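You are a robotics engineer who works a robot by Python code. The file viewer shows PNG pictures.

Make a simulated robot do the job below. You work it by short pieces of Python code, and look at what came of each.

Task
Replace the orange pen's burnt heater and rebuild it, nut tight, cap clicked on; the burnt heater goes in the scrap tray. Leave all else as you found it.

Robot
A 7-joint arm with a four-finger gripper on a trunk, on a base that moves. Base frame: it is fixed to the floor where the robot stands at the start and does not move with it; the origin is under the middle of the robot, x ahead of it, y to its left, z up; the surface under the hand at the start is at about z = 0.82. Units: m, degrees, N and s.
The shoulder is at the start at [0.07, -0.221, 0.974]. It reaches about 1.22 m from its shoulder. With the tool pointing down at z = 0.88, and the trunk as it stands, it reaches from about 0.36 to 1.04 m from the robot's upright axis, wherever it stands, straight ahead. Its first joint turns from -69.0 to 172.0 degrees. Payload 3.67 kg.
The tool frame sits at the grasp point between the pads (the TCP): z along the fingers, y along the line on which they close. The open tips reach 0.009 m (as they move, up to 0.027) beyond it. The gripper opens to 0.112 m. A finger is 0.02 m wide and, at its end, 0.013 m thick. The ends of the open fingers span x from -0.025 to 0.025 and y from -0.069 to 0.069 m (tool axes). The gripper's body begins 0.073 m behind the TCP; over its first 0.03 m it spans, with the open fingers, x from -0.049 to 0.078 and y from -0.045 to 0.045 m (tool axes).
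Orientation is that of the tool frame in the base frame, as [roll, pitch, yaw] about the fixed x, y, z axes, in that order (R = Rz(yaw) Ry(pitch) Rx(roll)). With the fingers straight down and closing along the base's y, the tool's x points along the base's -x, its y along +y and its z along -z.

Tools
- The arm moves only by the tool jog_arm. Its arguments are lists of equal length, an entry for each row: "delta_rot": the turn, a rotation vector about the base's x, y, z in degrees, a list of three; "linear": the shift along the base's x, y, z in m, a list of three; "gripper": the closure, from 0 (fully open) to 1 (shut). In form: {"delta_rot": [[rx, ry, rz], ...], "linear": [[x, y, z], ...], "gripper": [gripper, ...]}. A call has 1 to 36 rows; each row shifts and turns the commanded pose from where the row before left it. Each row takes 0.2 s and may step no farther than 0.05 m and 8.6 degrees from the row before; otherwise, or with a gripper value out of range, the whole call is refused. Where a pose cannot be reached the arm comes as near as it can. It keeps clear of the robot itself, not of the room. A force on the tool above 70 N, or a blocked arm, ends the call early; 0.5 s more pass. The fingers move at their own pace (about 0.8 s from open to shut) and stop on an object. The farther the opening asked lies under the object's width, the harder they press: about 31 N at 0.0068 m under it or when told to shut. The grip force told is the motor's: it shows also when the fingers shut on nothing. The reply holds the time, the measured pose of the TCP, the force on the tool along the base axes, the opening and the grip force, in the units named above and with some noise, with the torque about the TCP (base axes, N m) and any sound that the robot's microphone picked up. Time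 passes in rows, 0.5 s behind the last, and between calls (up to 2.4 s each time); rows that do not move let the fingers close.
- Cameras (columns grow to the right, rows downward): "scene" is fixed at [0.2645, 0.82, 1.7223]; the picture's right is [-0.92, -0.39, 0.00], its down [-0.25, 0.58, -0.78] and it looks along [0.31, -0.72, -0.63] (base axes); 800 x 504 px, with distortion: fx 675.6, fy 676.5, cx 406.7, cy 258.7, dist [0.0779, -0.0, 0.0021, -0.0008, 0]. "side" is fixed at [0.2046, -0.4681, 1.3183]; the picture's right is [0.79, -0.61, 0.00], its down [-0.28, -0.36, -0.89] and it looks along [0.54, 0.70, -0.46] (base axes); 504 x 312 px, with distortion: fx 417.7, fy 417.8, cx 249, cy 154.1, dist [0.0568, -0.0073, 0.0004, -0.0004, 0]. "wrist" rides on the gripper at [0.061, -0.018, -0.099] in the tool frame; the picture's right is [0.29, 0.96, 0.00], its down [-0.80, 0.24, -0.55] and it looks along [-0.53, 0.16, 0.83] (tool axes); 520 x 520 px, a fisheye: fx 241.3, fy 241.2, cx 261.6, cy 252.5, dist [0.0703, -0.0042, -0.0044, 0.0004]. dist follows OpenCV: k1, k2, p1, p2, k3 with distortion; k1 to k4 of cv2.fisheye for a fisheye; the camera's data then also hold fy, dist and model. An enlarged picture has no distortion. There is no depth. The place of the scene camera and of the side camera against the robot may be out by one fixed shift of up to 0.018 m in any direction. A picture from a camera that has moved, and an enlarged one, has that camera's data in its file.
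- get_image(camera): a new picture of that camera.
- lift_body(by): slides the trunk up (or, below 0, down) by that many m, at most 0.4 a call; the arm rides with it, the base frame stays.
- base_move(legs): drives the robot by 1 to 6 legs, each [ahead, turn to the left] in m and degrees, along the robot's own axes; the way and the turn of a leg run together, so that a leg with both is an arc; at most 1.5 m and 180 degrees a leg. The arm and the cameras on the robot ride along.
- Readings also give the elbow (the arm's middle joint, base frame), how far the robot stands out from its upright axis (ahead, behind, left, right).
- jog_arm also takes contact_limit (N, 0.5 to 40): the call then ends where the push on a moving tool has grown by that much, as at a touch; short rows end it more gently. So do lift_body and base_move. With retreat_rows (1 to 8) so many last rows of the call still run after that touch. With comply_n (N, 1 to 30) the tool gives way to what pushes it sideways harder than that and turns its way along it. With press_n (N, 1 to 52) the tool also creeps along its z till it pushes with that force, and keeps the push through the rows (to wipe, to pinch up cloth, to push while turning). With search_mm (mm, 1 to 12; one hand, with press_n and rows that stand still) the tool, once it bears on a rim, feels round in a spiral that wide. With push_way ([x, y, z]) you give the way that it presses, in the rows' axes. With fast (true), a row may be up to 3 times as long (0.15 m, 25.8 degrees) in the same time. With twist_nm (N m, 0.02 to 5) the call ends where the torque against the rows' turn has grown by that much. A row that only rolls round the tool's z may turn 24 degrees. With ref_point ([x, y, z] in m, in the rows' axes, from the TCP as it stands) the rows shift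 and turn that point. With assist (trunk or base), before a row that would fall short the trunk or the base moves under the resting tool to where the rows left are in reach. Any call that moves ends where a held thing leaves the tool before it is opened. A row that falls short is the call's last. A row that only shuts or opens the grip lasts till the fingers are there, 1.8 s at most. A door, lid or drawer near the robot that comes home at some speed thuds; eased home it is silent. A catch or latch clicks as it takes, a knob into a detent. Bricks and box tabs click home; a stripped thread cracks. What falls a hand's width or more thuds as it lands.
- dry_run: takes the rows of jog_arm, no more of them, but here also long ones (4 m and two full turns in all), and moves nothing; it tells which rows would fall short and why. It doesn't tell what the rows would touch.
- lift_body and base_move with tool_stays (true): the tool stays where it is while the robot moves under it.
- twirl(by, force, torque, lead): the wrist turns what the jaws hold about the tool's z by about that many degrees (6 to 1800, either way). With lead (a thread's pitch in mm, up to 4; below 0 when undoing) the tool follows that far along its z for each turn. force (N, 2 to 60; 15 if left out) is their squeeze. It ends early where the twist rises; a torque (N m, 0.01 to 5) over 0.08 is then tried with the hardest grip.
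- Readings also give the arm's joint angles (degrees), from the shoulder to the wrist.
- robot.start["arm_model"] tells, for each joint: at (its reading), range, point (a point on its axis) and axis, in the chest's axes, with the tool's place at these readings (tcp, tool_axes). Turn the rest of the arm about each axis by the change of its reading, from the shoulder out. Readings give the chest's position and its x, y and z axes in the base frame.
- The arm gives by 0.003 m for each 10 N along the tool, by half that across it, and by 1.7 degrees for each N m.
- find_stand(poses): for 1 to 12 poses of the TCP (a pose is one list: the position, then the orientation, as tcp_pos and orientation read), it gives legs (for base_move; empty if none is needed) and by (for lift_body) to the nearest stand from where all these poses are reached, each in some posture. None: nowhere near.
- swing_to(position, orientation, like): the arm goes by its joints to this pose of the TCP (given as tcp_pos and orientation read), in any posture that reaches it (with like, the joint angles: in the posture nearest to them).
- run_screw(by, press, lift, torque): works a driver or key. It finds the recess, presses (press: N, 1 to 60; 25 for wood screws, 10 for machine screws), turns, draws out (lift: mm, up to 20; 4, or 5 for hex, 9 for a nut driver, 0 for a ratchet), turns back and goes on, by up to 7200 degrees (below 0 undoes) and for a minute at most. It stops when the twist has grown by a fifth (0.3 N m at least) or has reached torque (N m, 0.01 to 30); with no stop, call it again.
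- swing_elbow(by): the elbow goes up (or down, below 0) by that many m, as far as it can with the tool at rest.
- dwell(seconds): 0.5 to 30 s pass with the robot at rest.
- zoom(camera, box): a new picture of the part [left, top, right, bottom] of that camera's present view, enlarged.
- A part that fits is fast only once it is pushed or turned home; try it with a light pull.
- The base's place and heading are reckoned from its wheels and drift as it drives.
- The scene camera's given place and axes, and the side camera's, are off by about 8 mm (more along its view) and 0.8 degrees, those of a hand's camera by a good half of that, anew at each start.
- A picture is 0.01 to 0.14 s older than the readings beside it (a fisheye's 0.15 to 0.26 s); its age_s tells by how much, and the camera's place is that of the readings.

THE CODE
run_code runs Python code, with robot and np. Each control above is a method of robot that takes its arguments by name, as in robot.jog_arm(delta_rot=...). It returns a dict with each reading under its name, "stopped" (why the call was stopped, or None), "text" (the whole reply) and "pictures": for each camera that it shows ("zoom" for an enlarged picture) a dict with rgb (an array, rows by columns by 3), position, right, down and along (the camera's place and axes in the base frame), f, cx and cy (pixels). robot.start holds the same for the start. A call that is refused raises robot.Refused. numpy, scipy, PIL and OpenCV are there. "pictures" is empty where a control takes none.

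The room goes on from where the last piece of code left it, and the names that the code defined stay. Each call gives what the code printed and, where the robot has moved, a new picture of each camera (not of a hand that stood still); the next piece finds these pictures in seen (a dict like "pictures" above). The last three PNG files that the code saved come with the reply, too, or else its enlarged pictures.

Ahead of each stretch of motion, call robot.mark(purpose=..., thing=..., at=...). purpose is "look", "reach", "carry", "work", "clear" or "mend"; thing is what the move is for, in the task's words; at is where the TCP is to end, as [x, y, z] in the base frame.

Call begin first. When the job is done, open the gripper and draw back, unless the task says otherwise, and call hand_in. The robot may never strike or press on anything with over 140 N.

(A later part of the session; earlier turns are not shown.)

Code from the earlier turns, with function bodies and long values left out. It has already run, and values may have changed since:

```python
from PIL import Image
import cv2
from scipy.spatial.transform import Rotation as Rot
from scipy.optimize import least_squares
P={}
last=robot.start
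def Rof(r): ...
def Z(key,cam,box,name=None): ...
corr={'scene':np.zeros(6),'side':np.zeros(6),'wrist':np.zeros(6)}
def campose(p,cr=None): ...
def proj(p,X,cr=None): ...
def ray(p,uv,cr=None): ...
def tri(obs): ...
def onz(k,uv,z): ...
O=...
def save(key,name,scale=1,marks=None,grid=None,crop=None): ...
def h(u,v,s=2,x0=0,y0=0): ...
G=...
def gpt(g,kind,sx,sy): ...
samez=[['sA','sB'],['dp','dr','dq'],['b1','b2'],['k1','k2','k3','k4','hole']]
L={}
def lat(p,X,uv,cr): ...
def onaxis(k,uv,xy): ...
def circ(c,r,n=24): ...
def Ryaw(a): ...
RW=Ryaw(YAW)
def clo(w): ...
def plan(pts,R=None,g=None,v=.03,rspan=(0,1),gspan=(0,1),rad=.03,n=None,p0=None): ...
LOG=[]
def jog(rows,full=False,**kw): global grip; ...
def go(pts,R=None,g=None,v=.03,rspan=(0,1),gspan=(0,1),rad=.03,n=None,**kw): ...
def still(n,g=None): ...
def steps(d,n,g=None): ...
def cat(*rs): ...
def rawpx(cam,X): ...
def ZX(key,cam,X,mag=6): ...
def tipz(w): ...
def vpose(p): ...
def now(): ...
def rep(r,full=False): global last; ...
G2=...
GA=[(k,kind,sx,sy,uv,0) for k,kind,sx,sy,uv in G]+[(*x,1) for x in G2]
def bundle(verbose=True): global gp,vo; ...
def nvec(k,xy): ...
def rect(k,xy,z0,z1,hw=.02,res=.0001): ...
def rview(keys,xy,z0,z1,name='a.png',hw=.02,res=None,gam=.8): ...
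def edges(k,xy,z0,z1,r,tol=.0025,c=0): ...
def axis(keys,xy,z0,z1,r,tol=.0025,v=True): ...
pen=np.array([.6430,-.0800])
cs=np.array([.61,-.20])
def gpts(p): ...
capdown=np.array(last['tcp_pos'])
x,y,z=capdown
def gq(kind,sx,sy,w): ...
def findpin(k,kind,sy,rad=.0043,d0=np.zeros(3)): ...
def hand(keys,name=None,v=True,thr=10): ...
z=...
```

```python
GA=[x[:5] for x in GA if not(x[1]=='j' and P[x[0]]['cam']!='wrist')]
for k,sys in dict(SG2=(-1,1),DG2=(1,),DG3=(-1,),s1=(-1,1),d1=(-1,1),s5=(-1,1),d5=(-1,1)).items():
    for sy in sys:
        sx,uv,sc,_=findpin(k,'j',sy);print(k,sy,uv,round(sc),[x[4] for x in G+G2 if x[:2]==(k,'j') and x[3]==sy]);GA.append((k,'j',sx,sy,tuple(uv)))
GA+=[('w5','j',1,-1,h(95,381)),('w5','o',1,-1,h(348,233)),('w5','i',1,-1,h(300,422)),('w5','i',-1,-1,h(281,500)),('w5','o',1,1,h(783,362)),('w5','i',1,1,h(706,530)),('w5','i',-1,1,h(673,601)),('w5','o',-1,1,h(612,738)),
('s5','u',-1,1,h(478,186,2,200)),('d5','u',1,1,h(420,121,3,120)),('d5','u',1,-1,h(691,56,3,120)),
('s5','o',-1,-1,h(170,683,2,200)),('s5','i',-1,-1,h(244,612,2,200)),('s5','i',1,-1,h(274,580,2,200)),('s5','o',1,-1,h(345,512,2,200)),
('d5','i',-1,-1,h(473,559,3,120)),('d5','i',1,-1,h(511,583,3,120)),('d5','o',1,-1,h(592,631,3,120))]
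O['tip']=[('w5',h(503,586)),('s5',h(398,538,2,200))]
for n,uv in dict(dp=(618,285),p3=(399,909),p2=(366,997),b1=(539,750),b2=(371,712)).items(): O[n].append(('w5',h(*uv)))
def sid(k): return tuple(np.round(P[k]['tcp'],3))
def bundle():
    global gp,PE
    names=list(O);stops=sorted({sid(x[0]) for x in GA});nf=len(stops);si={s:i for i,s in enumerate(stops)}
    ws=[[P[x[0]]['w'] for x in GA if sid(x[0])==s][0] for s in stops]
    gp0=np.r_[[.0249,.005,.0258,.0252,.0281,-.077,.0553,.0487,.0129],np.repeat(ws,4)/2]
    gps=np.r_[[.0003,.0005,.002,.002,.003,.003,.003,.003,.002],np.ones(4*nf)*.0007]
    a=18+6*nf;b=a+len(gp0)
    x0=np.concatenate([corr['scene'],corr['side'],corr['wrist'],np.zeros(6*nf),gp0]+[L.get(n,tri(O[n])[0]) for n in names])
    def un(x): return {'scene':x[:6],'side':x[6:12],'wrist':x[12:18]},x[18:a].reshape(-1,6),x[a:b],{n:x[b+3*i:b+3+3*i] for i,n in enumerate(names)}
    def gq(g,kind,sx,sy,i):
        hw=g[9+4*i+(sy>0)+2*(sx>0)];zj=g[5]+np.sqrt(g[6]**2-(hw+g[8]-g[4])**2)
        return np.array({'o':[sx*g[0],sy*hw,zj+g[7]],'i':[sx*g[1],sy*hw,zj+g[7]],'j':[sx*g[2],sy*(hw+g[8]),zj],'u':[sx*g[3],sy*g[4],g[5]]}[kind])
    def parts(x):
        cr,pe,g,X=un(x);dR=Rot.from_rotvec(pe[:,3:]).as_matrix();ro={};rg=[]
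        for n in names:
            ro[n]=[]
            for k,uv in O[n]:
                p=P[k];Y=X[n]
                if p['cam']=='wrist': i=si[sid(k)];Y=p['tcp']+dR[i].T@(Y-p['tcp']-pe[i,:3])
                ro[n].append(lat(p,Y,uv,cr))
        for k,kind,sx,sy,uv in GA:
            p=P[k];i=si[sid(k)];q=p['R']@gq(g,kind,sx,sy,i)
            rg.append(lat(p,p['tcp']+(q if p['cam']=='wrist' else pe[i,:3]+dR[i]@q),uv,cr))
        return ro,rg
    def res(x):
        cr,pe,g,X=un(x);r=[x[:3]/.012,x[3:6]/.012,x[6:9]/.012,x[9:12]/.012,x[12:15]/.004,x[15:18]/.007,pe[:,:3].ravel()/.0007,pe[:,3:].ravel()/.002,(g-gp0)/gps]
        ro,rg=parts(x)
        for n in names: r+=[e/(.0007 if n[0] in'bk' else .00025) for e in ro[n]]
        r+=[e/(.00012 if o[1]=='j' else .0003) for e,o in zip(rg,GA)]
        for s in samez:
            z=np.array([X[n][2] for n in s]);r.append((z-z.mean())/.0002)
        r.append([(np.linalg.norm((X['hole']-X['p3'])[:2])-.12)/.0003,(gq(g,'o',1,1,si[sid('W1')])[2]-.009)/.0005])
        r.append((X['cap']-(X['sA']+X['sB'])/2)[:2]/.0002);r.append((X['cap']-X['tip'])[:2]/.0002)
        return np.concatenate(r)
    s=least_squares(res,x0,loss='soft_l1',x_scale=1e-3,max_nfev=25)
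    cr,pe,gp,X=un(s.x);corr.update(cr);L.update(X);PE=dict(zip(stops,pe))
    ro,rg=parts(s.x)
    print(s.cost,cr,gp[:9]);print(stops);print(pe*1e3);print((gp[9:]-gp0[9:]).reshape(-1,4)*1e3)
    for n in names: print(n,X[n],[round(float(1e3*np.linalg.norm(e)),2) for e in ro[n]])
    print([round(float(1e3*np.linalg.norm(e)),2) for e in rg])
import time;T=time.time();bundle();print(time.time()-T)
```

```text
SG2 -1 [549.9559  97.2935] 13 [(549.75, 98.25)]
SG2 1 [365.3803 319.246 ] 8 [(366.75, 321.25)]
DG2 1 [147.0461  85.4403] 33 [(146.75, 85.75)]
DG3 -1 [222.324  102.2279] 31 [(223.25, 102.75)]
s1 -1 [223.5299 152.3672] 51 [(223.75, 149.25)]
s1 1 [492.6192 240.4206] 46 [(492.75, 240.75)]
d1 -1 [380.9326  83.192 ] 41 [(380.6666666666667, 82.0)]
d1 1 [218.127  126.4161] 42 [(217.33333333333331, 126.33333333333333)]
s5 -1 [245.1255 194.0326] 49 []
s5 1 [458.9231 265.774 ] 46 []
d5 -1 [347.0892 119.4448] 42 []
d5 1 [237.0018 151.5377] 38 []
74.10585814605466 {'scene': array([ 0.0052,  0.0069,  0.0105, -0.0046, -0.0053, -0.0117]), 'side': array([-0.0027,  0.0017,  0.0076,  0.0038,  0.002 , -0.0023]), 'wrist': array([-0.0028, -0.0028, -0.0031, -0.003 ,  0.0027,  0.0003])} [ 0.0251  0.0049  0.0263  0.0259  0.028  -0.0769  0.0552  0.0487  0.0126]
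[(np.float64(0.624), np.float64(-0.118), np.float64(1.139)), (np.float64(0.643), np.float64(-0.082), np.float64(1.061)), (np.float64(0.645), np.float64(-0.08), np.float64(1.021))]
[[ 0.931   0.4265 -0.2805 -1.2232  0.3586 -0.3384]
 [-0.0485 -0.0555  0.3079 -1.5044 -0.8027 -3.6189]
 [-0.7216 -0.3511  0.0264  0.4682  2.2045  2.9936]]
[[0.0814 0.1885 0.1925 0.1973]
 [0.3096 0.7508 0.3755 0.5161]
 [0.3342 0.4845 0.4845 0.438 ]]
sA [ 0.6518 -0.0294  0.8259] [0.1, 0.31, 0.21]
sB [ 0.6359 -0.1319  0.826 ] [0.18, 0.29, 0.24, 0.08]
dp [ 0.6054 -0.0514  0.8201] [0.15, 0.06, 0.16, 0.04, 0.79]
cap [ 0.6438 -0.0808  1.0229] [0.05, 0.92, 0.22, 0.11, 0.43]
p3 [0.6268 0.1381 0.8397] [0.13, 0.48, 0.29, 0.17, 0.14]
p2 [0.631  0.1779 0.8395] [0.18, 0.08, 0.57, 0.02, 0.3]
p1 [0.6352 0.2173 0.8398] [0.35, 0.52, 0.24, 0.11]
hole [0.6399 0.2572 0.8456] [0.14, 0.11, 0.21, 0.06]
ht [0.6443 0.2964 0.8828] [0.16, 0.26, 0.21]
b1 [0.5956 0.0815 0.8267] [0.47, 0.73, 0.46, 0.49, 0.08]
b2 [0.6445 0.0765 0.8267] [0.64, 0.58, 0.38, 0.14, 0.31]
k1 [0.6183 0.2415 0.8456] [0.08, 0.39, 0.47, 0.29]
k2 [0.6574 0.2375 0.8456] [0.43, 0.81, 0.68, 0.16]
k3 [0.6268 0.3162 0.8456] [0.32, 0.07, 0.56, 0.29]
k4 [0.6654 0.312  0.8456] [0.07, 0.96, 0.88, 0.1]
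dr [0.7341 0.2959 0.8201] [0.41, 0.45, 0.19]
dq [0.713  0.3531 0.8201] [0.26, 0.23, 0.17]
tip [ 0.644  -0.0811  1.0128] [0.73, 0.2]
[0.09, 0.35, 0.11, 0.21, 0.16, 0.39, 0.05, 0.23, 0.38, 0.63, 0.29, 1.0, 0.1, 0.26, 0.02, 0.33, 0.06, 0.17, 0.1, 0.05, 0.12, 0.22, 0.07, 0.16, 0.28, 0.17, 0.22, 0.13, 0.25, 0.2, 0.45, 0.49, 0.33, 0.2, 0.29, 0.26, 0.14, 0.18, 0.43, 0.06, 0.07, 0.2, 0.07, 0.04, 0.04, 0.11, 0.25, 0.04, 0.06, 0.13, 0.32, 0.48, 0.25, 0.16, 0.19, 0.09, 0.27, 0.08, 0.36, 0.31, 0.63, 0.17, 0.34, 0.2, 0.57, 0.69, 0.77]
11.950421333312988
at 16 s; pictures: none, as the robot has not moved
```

```python
def hand(keys,name=None,v=True,thr=22):
    obs=[];vs=[]
    for k in keys:
        for sy in(-1,1):
            sx,uv,sc,vis=findpin(k,'j',sy);vs.append(vis)
            if sc>thr: obs.append((k,'j',sx,sy,uv,sc))
    if name: Image.fromarray(np.concatenate(vs,1)).save(name)
    f=lambda d:np.concatenate([lat(P[k],P[k]['tcp']+d[:3]+P[k]['R']@gq(kind,sx,sy,P[k]['w']+d[3+(sx>0)]),uv,None)/.0002 for k,kind,sx,sy,uv,sc in obs]+[d[:3]/.002,d[3:]/.001])
    s=least_squares(f,np.zeros(5),loss='soft_l1',x_scale=1e-3)
    if v: print('true tcp',np.round(P[keys[0]]['tcp']+s.x[:3],5).tolist(),'corr mm',np.round(s.x*1e3,2),[(o[0],o[3],round(o[5]),round(float(np.linalg.norm(e))*.2,2)) for o,e in zip(obs,s.fun[:-5].reshape(-1,2))])
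    return s.x[:3]
for ks in(['s1','d1'],['s2','d2'],['s3c'],['s4g'],['s5','d5']): E=hand(ks)
for ks in(['s0cap','d0cap'],['s2','d2']):
    for z in(.92,.935,.945): axis(ks,pen,z,z+.006,.0149,.002)
for k in('s3c','s4c'): print([np.round(1e3*np.array(edges(k,cs,z,z+.008,.015)[:2]),2) for z in(.828,.836)])
PG={}
for n,r_,z in[('p1',.0029,.832),('p2',.005,.832),('p3',.0056,.832),('ht',.0035,.85),('ht',.0035,.872)]:
    print(n,end=' ');PG[n]=axis(['s0'+n,'d0'+n],L[n][:2],z,z+.005,r_,.001)
rview(['s5p','d5p'],L['cap'][:2],.9,1.03)
```

```text
true tcp [0.64285, -0.08157, 1.06141] corr mm [-0.25  0.07  0.3   0.44  0.55] [('s1', -1, 52, 0.03), ('s1', 1, 47, 0.06), ('d1', -1, 42, 0.1), ('d1', 1, 43, 0.17)]
true tcp [0.6433, -0.07892, 1.00638] corr mm [-0.32  0.13  0.09 -0.69 -0.54] [('s2', -1, 48, 0.08), ('s2', 1, 48, 0.1), ('d2', 1, 38, 0.06)]
true tcp [0.60927, -0.19935, 0.9002] corr mm [-0.3  -0.15  0.04 -0.04  0.  ] [('s3c', -1, 34, 0.0)]
true tcp [0.6107, -0.20153, 0.89237] corr mm [ 0.06 -0.18  0.25  0.01  0.  ] [('s4g', -1, 37, 0.0)]
true tcp [0.64444, -0.08015, 1.02139] corr mm [-0.8  -0.39  0.03  0.36  0.23] [('s5', -1, 50, 0.12), ('s5', 1, 47, 0.11), ('d5', -1, 43, 0.09), ('d5', 1, 38, 0.17)]
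z 0.920-0.926 xy [0.64369, -0.08022] off mm [-0.55  0.63] dia [29.7  29.45] str [6.1 3.4 3.  4.8]
z 0.935-0.941 xy [0.6436, -0.08007] off mm [-0.52  0.45] dia [29.65 29.9 ] str [ 4.5  6.4  5.  14. ]
z 0.945-0.951 xy [0.64347, -0.08015] off mm [-0.37  0.43] dia [29.35 30.05] str [ 2.9  6.3  5.1 19.8]
z 0.920-0.926 xy [0.64359, -0.08031] off mm [-0.42  0.63] dia [29.55 29.45] str [4.  3.4 3.1 4.9]
z 0.935-0.941 xy [0.64296, -0.0801] off mm [0.08 0.05] dia [29.55 30.  ] str [ 3.2  5.   5.1 16.4]
z 0.945-0.951 xy [0.64283, -0.08018] off mm [0.23 0.03] dia [29.35 30.05] str [ 2.7  4.7  5.1 19.8]
[array([ 0.58, 29.85]), array([ 0.95, 29.3 ])]
[array([-0.02, 29.75]), array([ 0.3, 29.2])]
p1 z 0.832-0.837 xy [0.63512, 0.21773] off mm [-0.18 -0.3 ] dia [5.65 5.9 ] str [2.2 3.4 7.  2.6]
p2 z 0.832-0.837 xy [0.6308, 0.17838] off mm [-0.05 -0.43] dia [9.9  9.95] str [4.9 2.5 2.3 4.3]
p3 z 0.832-0.837 xy [0.62652, 0.13859] off mm [ 0.05 -0.5 ] dia [11.9 11.5] str [5.9 0.9 1.6 4.5]
ht z 0.850-0.855 xy [0.64427, 0.297] off mm [-0.28 -0.35] dia [6.95 7.1 ] str [16.  16.1 12.5  2.1]
ht z 0.872-0.877 xy [0.64432, 0.29694] off mm [-0.28 -0.28] dia [6.95 7.15] str [14.5 18.9 12.4  1.9]
at 16 s; pictures: a.png
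```

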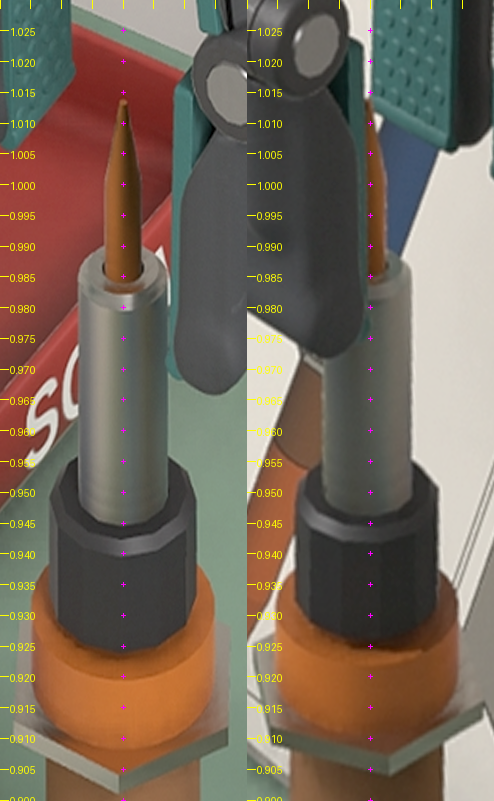

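```python
pen=np.array([.6436,-.0802]);cnt=10
def look(X=None,v=True):
    global cnt,E,KS,KH
    cnt+=1;t=np.array(last['tcp_pos'])
    KH=['sh%d'%cnt,'dh%d'%cnt];ZX(KH[0],'scene',t+[0,0,.012],7);ZX(KH[1],'side',t+[0,0,.012],4.5)
    E=hand(KH,v=v)
    if X is not None:
        KS=['s%d'%cnt,'d%d'%cnt];ZX(KS[0],'scene',X,8);ZX(KS[1],'side',X,4.5)
    return t+E
robot.mark(purpose='reach',thing='nut',at=[*pen,.962])
r=go([np.array([*pen,.962])-E],RW,clo(.034),v=.014)
t=look([*pen,.96]);ZX('w6','wrist',[*pen,.97],3);save('w6','b.png',1.5)
rview(KS,pen,.9,1.02,hw=.035)
```

```text
{'stopped': None, 'time_s': 17.8, 'tcp_pos': [0.64225, -0.08026, 0.96133], 'orientation': [-179.609, -0.136, -96.287], 'wrist_force': [0.8, 0.0, 0.4], 'ft_torque': [0.0, -0.04, 0.02], 'gripper_width': 0.0333, 'finger_force': 0.0, 'raw_pos': [0.6424, -0.0804, 0.961], 'raw_ori': [-179.7, -0.1, -96.4]}
true tcp [0.64326, -0.08009, 0.96108] corr mm [ 1.01  0.17 -0.25  0.7   0.81] [('sh11', -1, 48, 0.09), ('sh11', 1, 41, 0.08), ('dh11', -1, 31, 0.07), ('dh11', 1, 29, 0.1)]
at 18 s; pictures: scene, wrist, side, b.png, a.png
```

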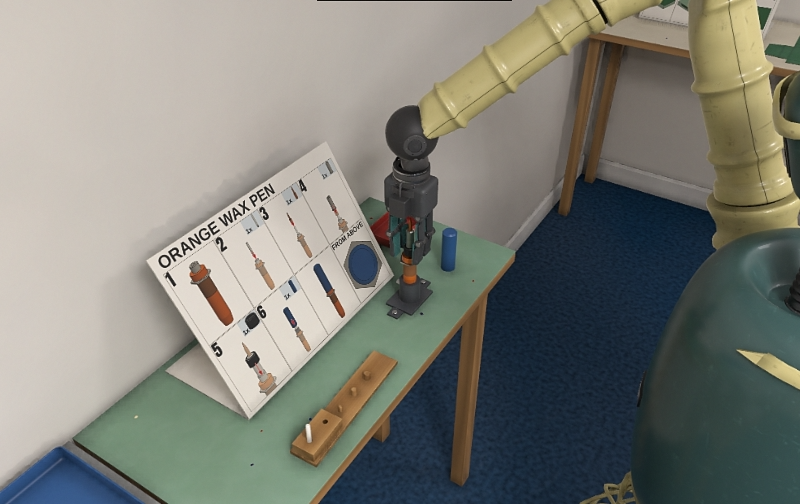

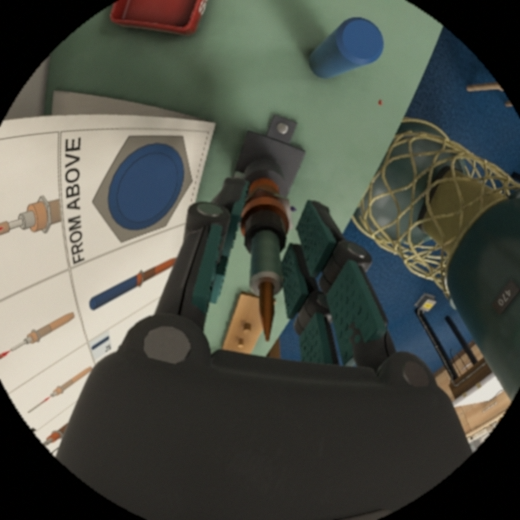

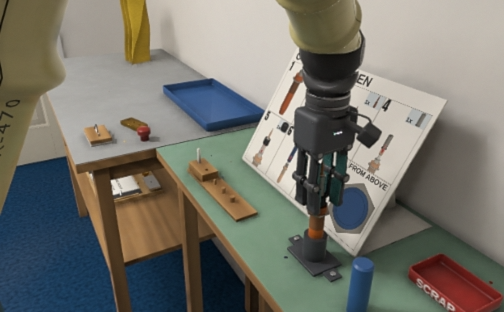

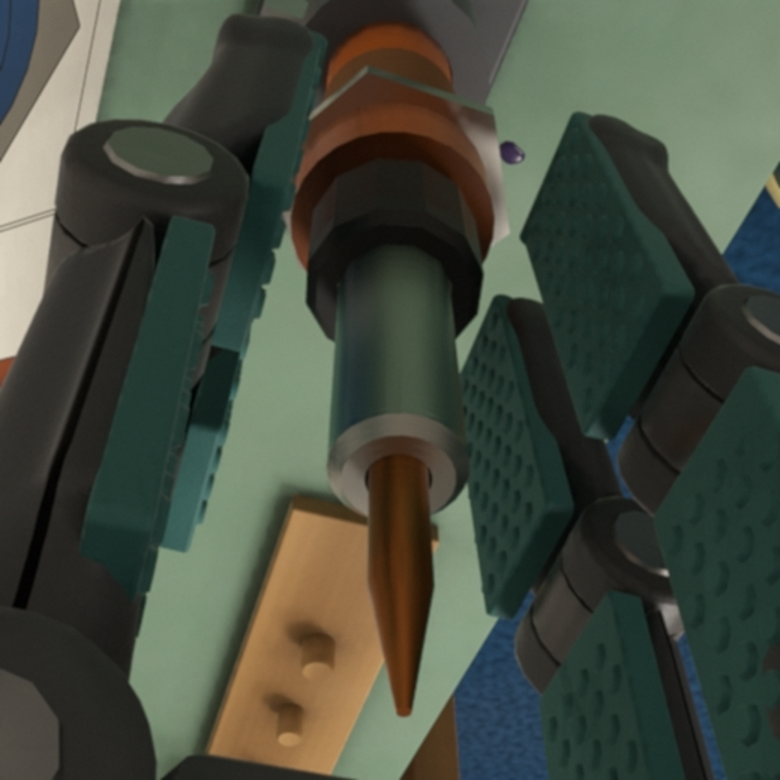

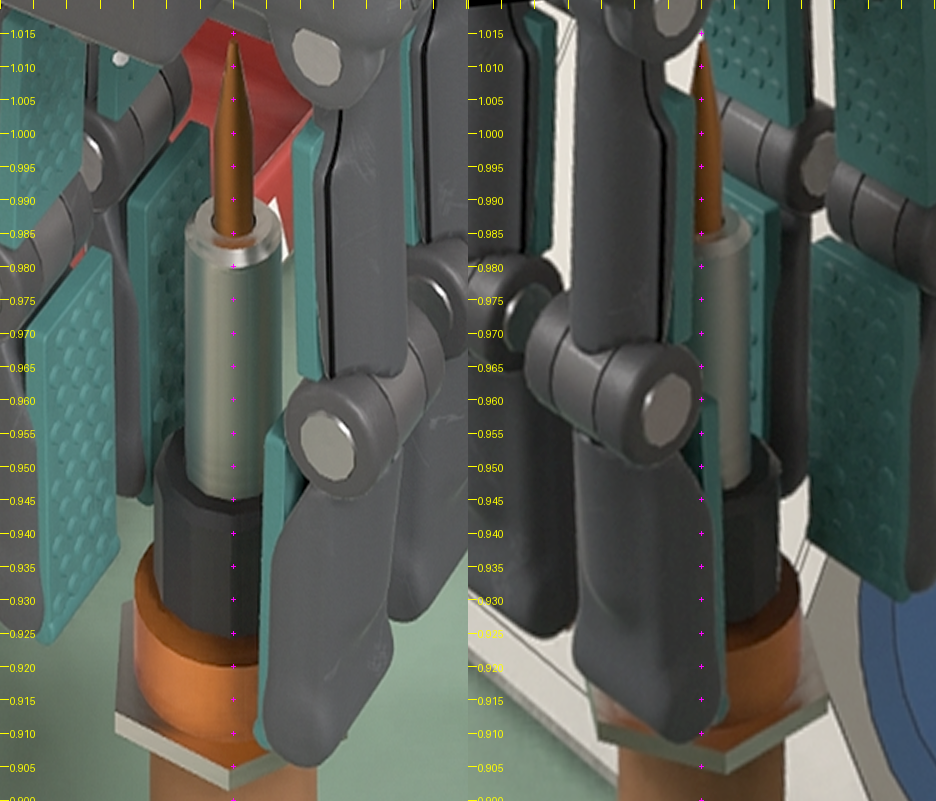

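```python
def pose6(wobs,keys=None,v=True):
    keys=keys or KH;obs=[]
    for k in keys:
        for sy in(-1,1):
            sx,uv,sc,vis=findpin(k,'j',sy)
            if sc>22: obs.append((k,sx,sy,uv))
    p0=P[keys[0]];t,R=p0['tcp'],p0['R']
    def f(d):
        dR=Rot.from_rotvec(d[3:6]).as_matrix()
        r=[lat(P[k],t+d[:3]+dR@R@gq('j',sx,sy,p0['w']+d[6+(sx>0)]),uv,None)/.00015 for k,sx,sy,uv in obs]
        r+=[lat(P[k],t+dR.T@((L[n] if isinstance(n,str) else np.array(n))-t-d[:3]),uv,None)/.0003 for k,n,uv in wobs]
        return np.concatenate(r+[d[:3]/.002,d[3:6]/.006,d[6:]/.001])
    s=least_squares(f,np.zeros(8),loss='soft_l1',x_scale=1e-3)
    Rt=Rot.from_rotvec(s.x[3:6]).as_matrix()@R
    if v: print('true',np.round(t+s.x[:3],5).tolist(),Rot.from_matrix(Rt).as_euler('xyz',degrees=True),'tool z',Rt[:,2],'res',np.round(s.fun[:-8],1))
    return t+s.x[:3],Rt
pose6([('w6','dp',h(512,153,1.5)),('w6','p3',h(316,670,1.5)),('w6','p2',h(288,737,1.5)),('w6','tip',h(403,713,1.5))])
pose6([('w5','dp',h(618,285)),('w5','p3',h(399,909)),('w5','p2',h(366,997)),('w5','tip',h(503,586))],['s5','d5'])
```

```text
true [0.64324, -0.08013, 0.96103] [-179.7291   -0.1577  -96.209 ] tool z [ 0.0044 -0.0032 -1.    ] res [ 0.5  0.8  0.4  0.3  0.5 -0.1  1.1 -0.1  0.1 -2.2  0.  -0.1  0.4  0.4 -0.1 -2.3]
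true [0.6444, -0.08004, 1.02141] [179.5972   0.0833 -96.2304] tool z [-0.0068  0.0022 -1.    ] res [-0.3  0.3 -0.1 -0.8 -0.9 -0.5 -0.3  0.6 -0.6  2.3 -0.   0.1  0.5 -1.1  0.3  2. ]
at 18 s; pictures: none, as the robot has not moved
```

```python
nut0=np.array(last['tcp_pos']);K0=KS
robot.mark(purpose='work',thing='nut',at=[*pen,.964])
r=rep(robot.twirl(by=-360,force=25,torque=.8,lead=-2),full=True)
t=look([*pen,.96]);rview([K0[0]]+KS,pen,.9,1.02,hw=.025)
```

```text
{'stopped': None, 'time_s': 40.7, 'tcp_pos': [0.64373, -0.08016, 0.96395], 'orientation': [-178.855, 0.094, -95.411], 'wrist_force': [-0.5, 0.0, 0.1], 'mean force': [-0.13, -0.86, -2.0], 'ft_torque': [0.04, 0.01, 0.0], 'gripper_width': 0.0325, 'finger_force': 0.1, 'fingers rolled': -360.0, 'strokes': 4, 'raw_pos': [0.6444, -0.0798, 0.964], 'raw_ori': [-178.8, 0.1, -95.4]}
time_s: 40.7
tcp_pos: [0.6444, -0.0798, 0.964]
orientation: [-178.8, 0.1, -95.4]
wrist_force: [-0.5, 0.0, 0.1]
mean force: [-0.13, -0.86, -2.0]
ft_torque: [0.04, 0.01, 0.0]
gripper_width: 0.0325
finger_force: 0.1
joint angles: [159.2, 7.7, 23.0, 111.6, -19.2, -52.2, -53.4]
elbow: [0.2824, -0.2793, 1.4472]
trunk travel left (down, up): [-0.422, 0.418]
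robot x, y, heading: [-0.0008, -0.0013, -0.1]
stands out: [0.708, 0.28, 0.3, 0.354]
chest position: [0.0004, -0.0011, 0.9757]
chest axes: [[1.0, 0.0001, -0.0003], [-0.0001, 1.0, 0.0003], [0.0003, -0.0003, 1.0]]
fingers rolled: -360.0
strokes: 4
true tcp [0.64321, -0.07951, 0.96457] corr mm [-0.52  0.65  0.62  0.42  0.41] [('sh12', -1, 48, 0.01), ('sh12', 1, 40, 0.02), ('dh12', -1, 34, 0.11), ('dh12', 1, 28, 0.13)]
at 41 s; pictures: scene, wrist, side, a.png
```

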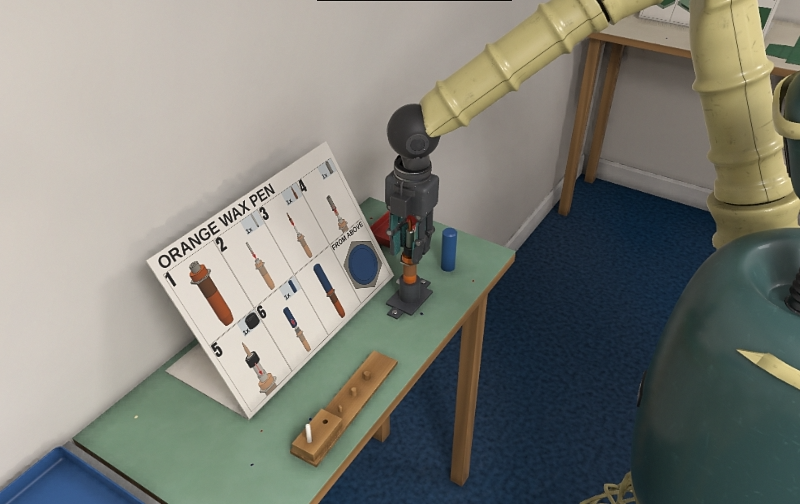

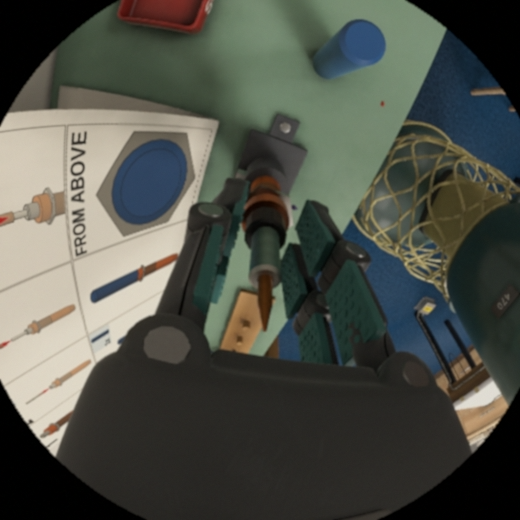

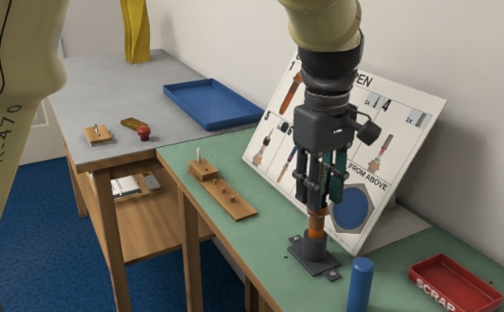

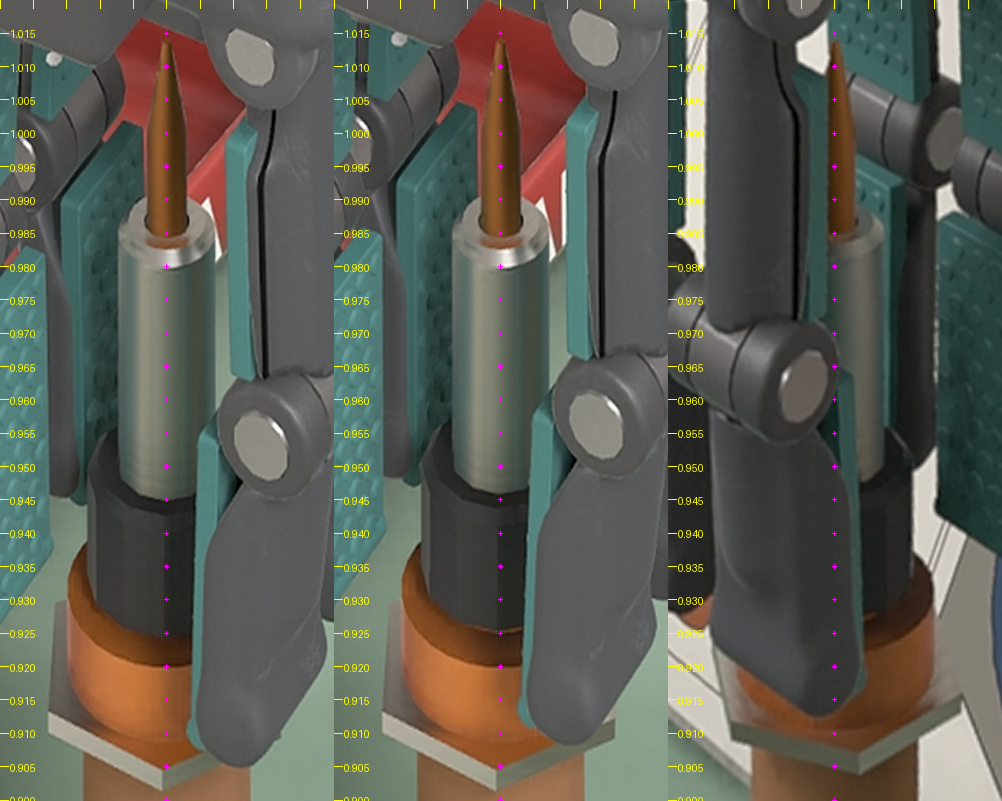

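```python
def zshift(k0,k1,xy,z0,z1,s0,s1,m=.006):
    a,s,z=rect(k0,xy,z0,z1,.02,.00005);b,_,_=rect(k1,xy,z0-m,z1+m,.02,.00005);c=(s>=s0)&(s<=s1)
    r=cv2.matchTemplate(np.ascontiguousarray(b[:,c]),np.ascontiguousarray(a[:,c]),cv2.TM_CCOEFF_NORMED).ravel()
    return round((m-r.argmax()*.00005)*1e3,2),round(float(r.max()),2)
print(zshift(K0[0],KS[0],pen,.942,.950,-.005,.002))
r=go([np.array([*pen,.962])-E*.5],RW,n=2)
r=rep(robot.twirl(by=-720,force=20,torque=.8,lead=-1),full=True)
t=look([*pen,.96]);rview([K0[0]]+KS,pen,.9,1.02,hw=.025)
print(zshift(K0[0],KS[0],pen,.942,.950,-.005,.002,.012))
```

```text
(np.float64(1.0), 1.0)
{'stopped': None, 'time_s': 41.5, 'tcp_pos': [0.64405, -0.08002, 0.96321], 'orientation': [179.821, -0.14, -96.455], 'wrist_force': [-0.3, -0.1, -0.3], 'ft_torque': [0.0, 0.05, 0.0], 'gripper_width': 0.0325, 'finger_force': 0.0, 'raw_pos': [0.6436, -0.0804, 0.9631], 'raw_ori': [179.8, -0.1, -96.4]}
{'stopped': None, 'time_s': 76.1, 'tcp_pos': [0.64412, -0.07999, 0.96747], 'orientation': [179.501, -0.373, -93.834], 'wrist_force': [-0.2, 0.6, -0.3], 'mean force': [-0.64, 0.12, -2.03], 'ft_torque': [-0.02, 0.0, -0.03], 'gripper_width': 0.0325, 'finger_force': 0.1, 'fingers rolled': -720.0, 'strokes': 6, 'raw_pos': [0.6454, -0.0799, 0.9663], 'raw_ori': [179.5, -0.4, -93.8]}
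time_s: 76.1
tcp_pos: [0.6454, -0.0799, 0.9663]
orientation: [179.5, -0.4, -93.8]
wrist_force: [-0.2, 0.6, -0.3]
mean force: [-0.64, 0.12, -2.03]
ft_torque: [-0.02, 0.0, -0.03]
gripper_width: 0.0325
finger_force: 0.1
joint angles: [158.3, 8.4, 23.8, 110.5, -19.8, -54.7, -54.4]
elbow: [0.2901, -0.2809, 1.4405]
trunk travel left (down, up): [-0.422, 0.418]
robot x, y, heading: [-0.0008, -0.0013, -0.1]
stands out: [0.715, 0.28, 0.3, 0.361]
chest position: [-0.0001, -0.0007, 0.9737]
chest axes: [[1.0, 0.0, -0.0003], [0.0, 1.0, 0.0002], [0.0003, -0.0002, 1.0]]
fingers rolled: -720.0
strokes: 6
true tcp [0.64445, -0.07939, 0.96707] corr mm [ 0.33  0.6  -0.4   0.47  0.53] [('sh13', -1, 47, 0.11), ('sh13', 1, 38, 0.05), ('dh13', -1, 35, 0.09), ('dh13', 1, 29, 0.08)]
(np.float64(3.0), 0.99)
at 76 s; pictures: scene, wrist, side, a.png
```

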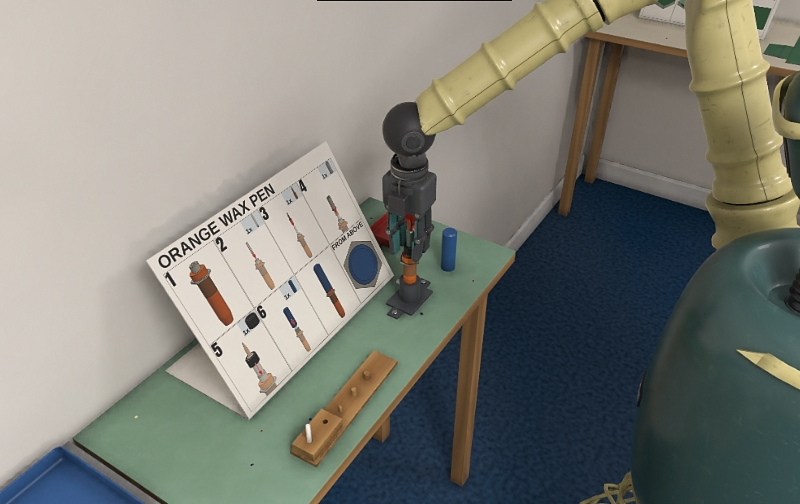

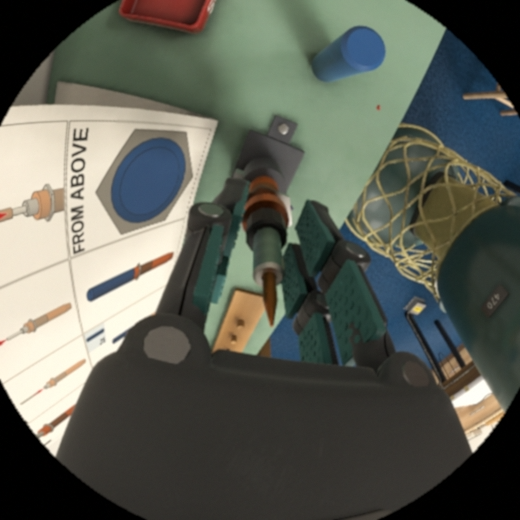

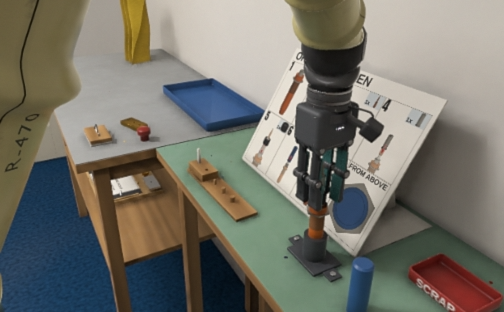

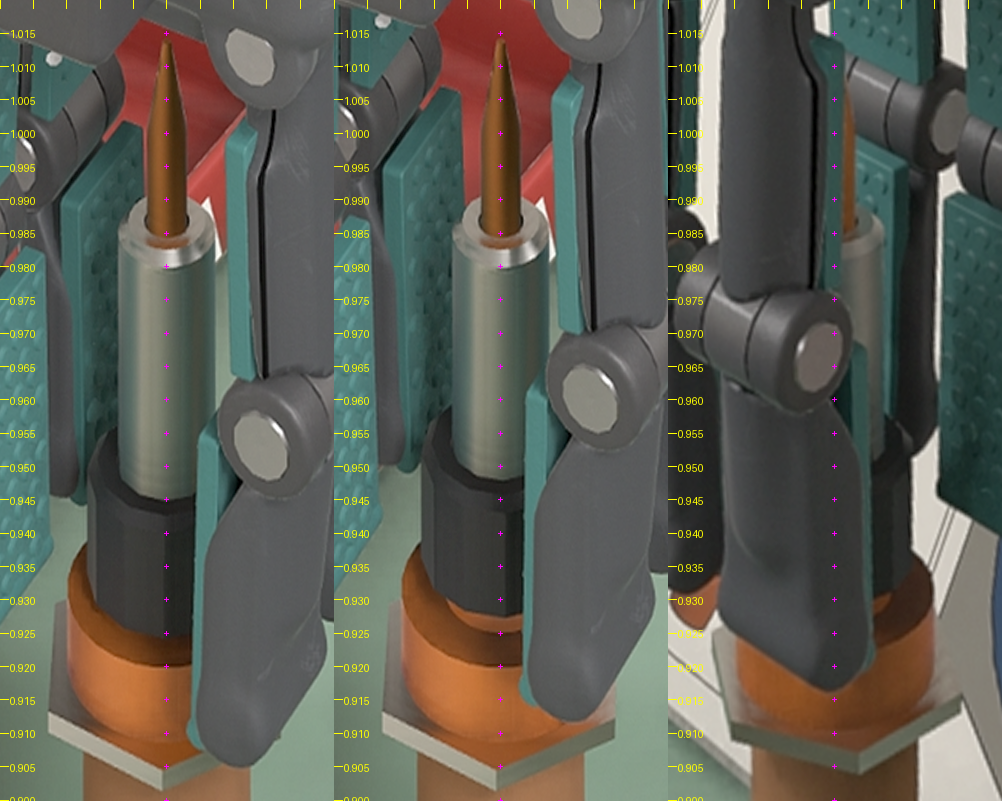

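```python
robot.mark(purpose='work',thing='nut',at=[*pen,.968])
r=go([np.array([*pen,.9645])-E],RW,n=1)
r=rep(robot.twirl(by=-1080,force=20,torque=.8,lead=-1),full=True)
t=look([*pen,.96]);rview([K0[0]]+KS,pen,.9,1.02,hw=.025)
print(zshift(K0[0],KS[0],pen,.942,.950,-.005,.002,.012))
```

```text
{'stopped': None, 'time_s': 76.6, 'tcp_pos': [0.64322, -0.0806, 0.96436], 'orientation': [-179.73, 0.047, -96.422], 'wrist_force': [0.0, 0.0, 0.4], 'ft_torque': [-0.01, -0.02, 0.03], 'gripper_width': 0.0325, 'finger_force': 0.0, 'raw_pos': [0.6436, -0.08, 0.9633], 'raw_ori': [-179.8, 0.0, -96.4]}
{'stopped': 'it has come off its thread and is still held', 'time_s': 99.5, 'tcp_pos': [0.64269, -0.08236, 0.97073], 'orientation': [-179.758, -0.557, 33.745], 'wrist_force': [-0.9, -0.2, -1.4], 'ft_torque': [0.01, -0.01, 0.0], 'gripper_width': 0.0212, 'finger_force': 30.8, 'fingers rolled': -490.0, 'strokes': 4, 'raw_pos': [0.6442, -0.0814, 0.9703], 'raw_ori': [-179.8, -0.5, 33.8]}
time_s: 99.5
tcp_pos: [0.6442, -0.0814, 0.9703]
orientation: [-179.8, -0.5, 33.8]
wrist_force: [-0.9, -0.2, -1.4]
ft_torque: [0.01, -0.01, 0.0]
gripper_width: 0.0212
finger_force: 30.8
joint angles: [142.8, 29.7, 49.4, 111.0, -49.5, -69.9, -156.5]
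elbow: [0.3689, -0.4546, 1.3318]
trunk travel left (down, up): [-0.422, 0.418]
robot x, y, heading: [-0.0008, -0.0013, -0.1]
stands out: [0.705, 0.28, 0.3, 0.549]
chest position: [-0.0002, -0.0009, 0.9737]
chest axes: [[1.0, 0.0, -0.0002], [0.0, 1.0, 0.0003], [0.0002, -0.0003, 1.0]]
fingers rolled: -490.0
strokes: 4
stopped: it has come off its thread and is still held
true tcp [0.64269, -0.08236, 0.97073] corr mm [0. 0. 0. 0. 0.] []
(np.float64(2.95), 0.33)
at 99 s; pictures: scene, wrist, side, a.png
```

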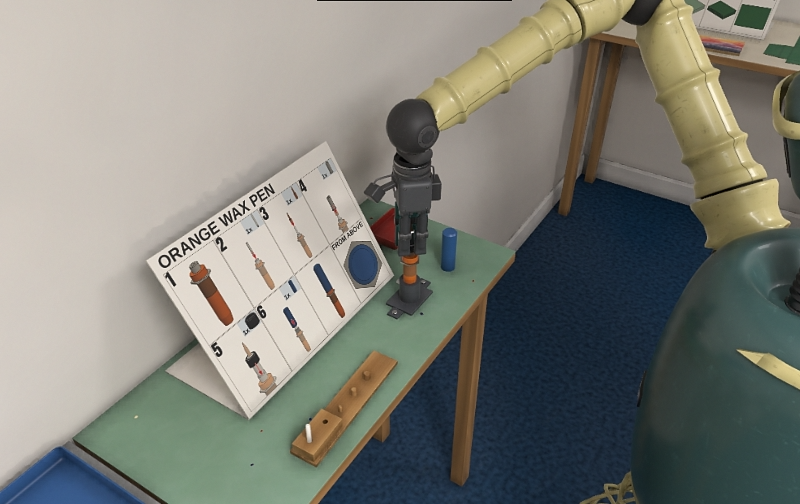

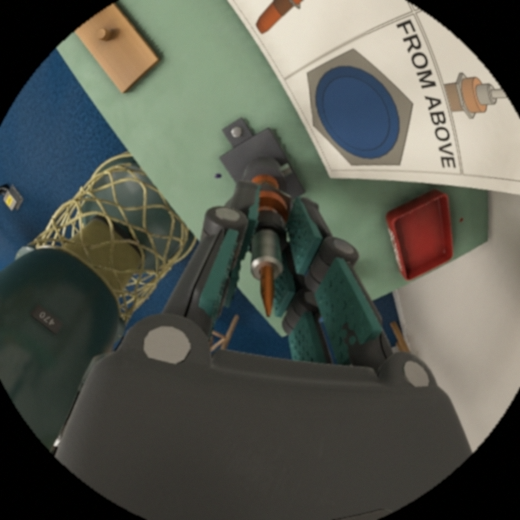

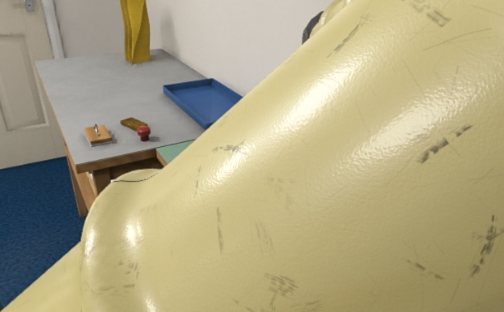

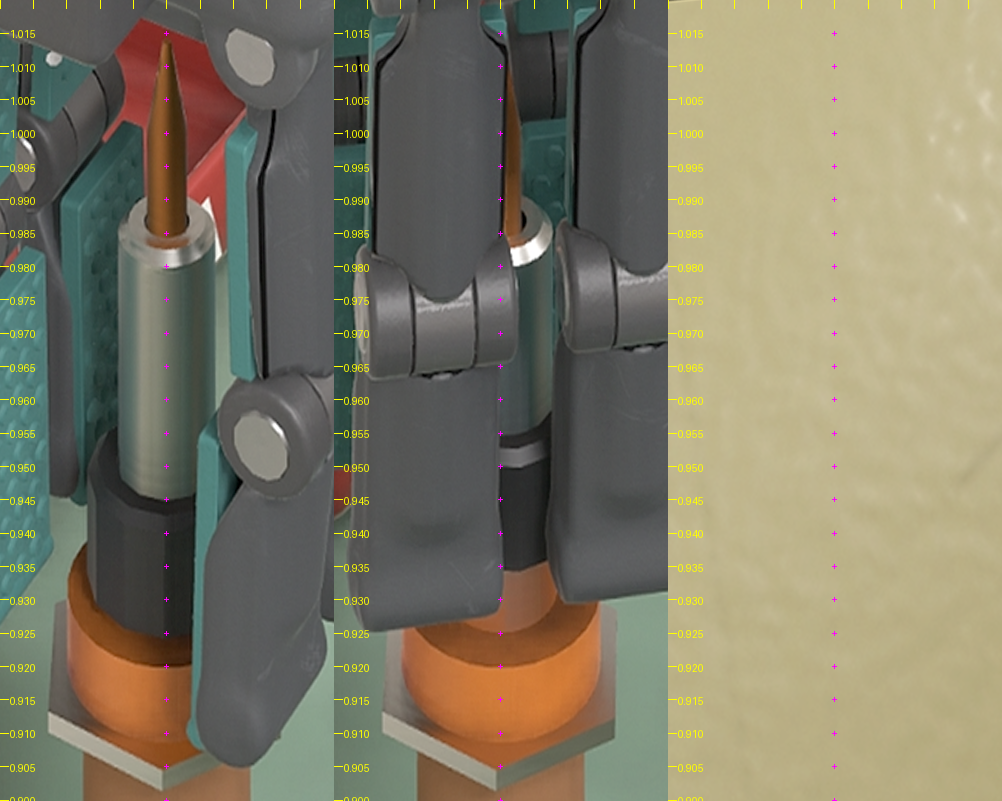

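```python
ZX('w7','wrist',[*pen,.97],3);ZX('w7b','wrist',[.64,-.05,.83],3)
save('w7','a.png',2,proj(P['w7'],np.r_[gpts(P['w7']),[[*pen,1.013]],circ([*pen,.931],.015),circ([*pen,.985],.0073,12)]))
save('w7b','b.png',2,proj(P['w7b'],np.array([L['sA'],L['dp']])))
```

```text
at 99 s; pictures: a.png, b.png
```

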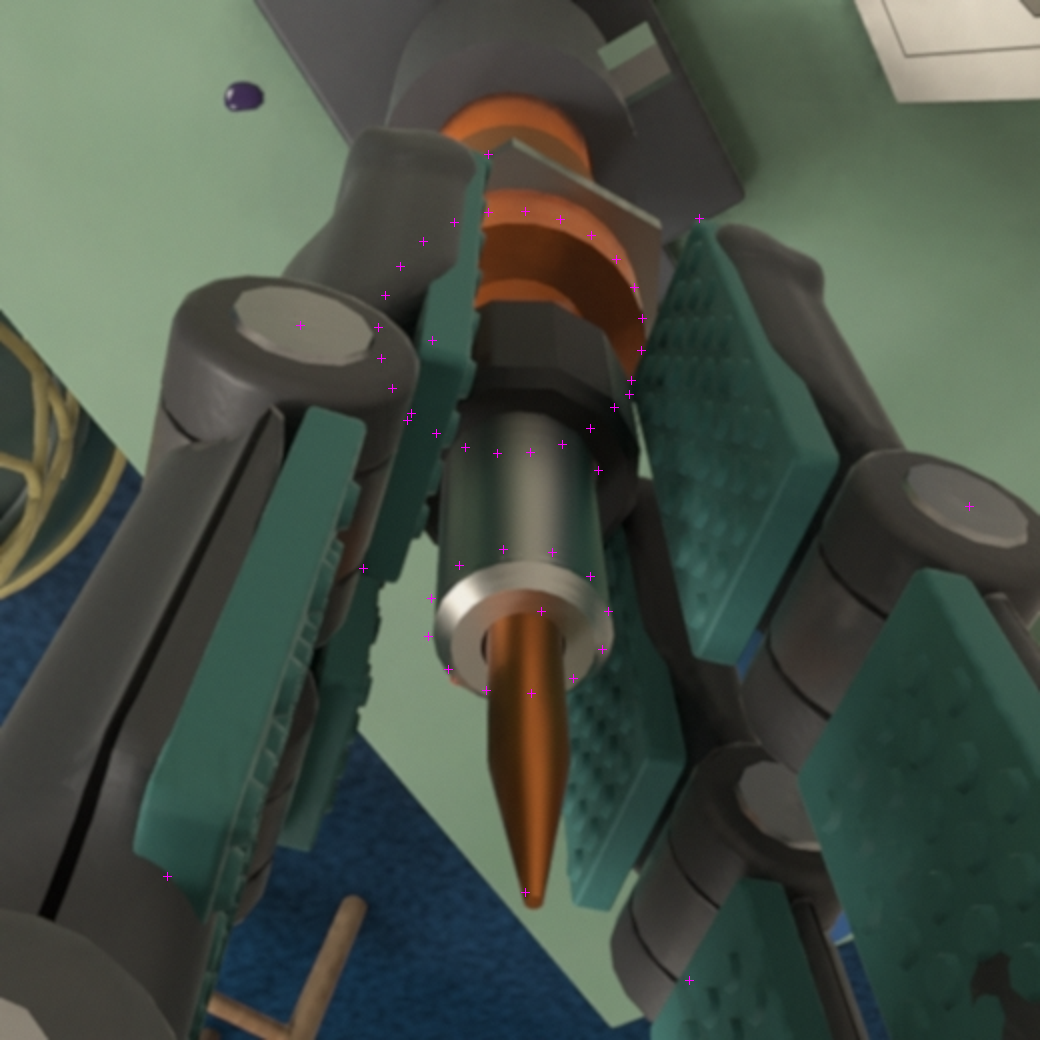

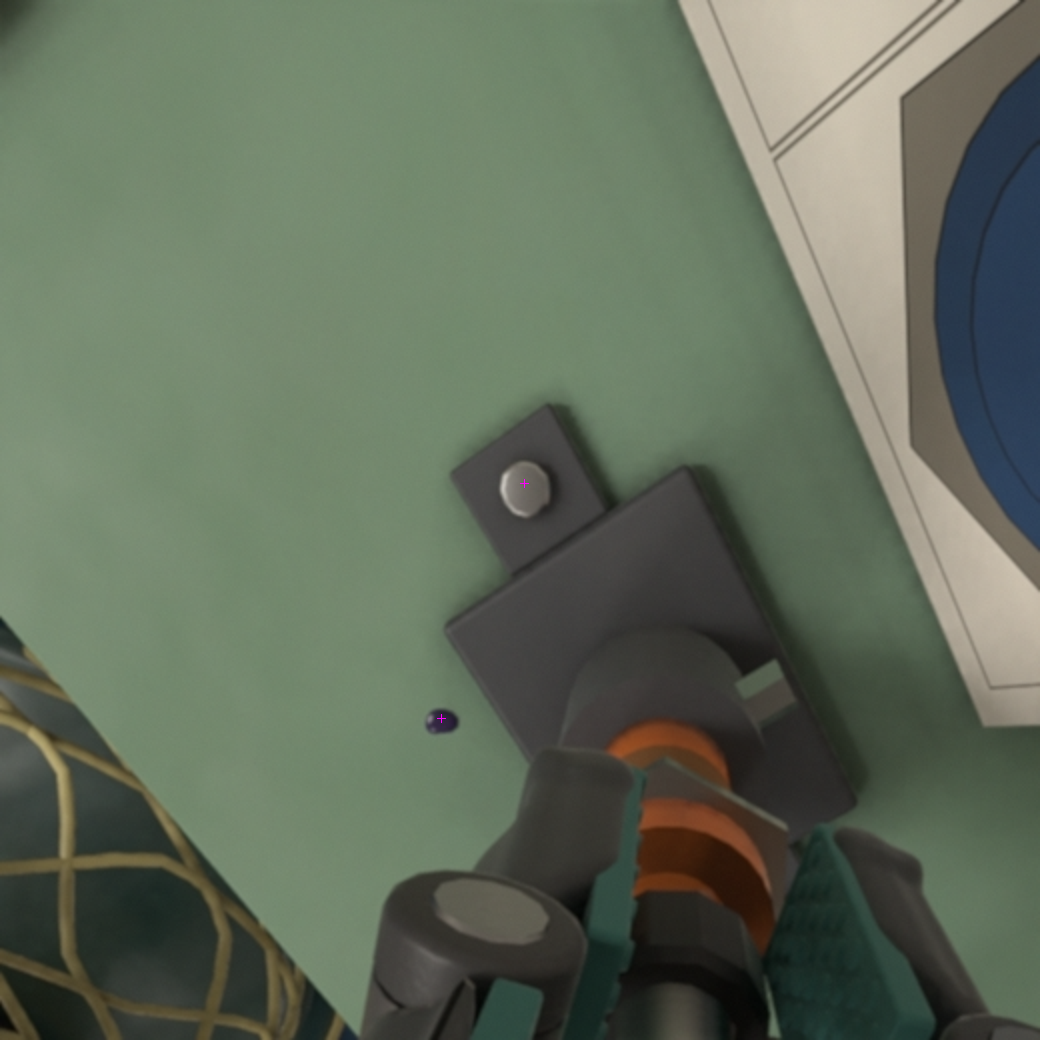

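```python
robot.mark(purpose='carry',thing='nut',at=[*PG['p3'],.856])
r=jog(cat(steps([.0004,.0006,.003],1),steps([0,0,.021],4)))
ZX('w8','wrist',[*pen,.98],3);ZX('s8','scene',[*pen,.97],7)
save('w8','b.png',1.5,proj(P['w8'],np.r_[[[*pen,1.013]],circ([*pen,.931],.015),circ([*pen,.985],.0073,12)]))
rview([K0[0],'s8'],pen,.9,1.02,hw=.025)
```

```text
{'stopped': None, 'time_s': 101.0, 'tcp_pos': [0.64474, -0.07926, 0.9951], 'orientation': [-179.738, -0.485, 33.839], 'wrist_force': [0.2, -0.4, 0.5], 'ft_torque': [0.0, -0.03, 0.0], 'gripper_width': 0.0343, 'finger_force': 0.0, 'raw_pos': [0.644, -0.079, 0.9938], 'raw_ori': [-179.8, -0.5, 33.8]}
at 101 s; pictures: scene, wrist, side, b.png, a.png
```

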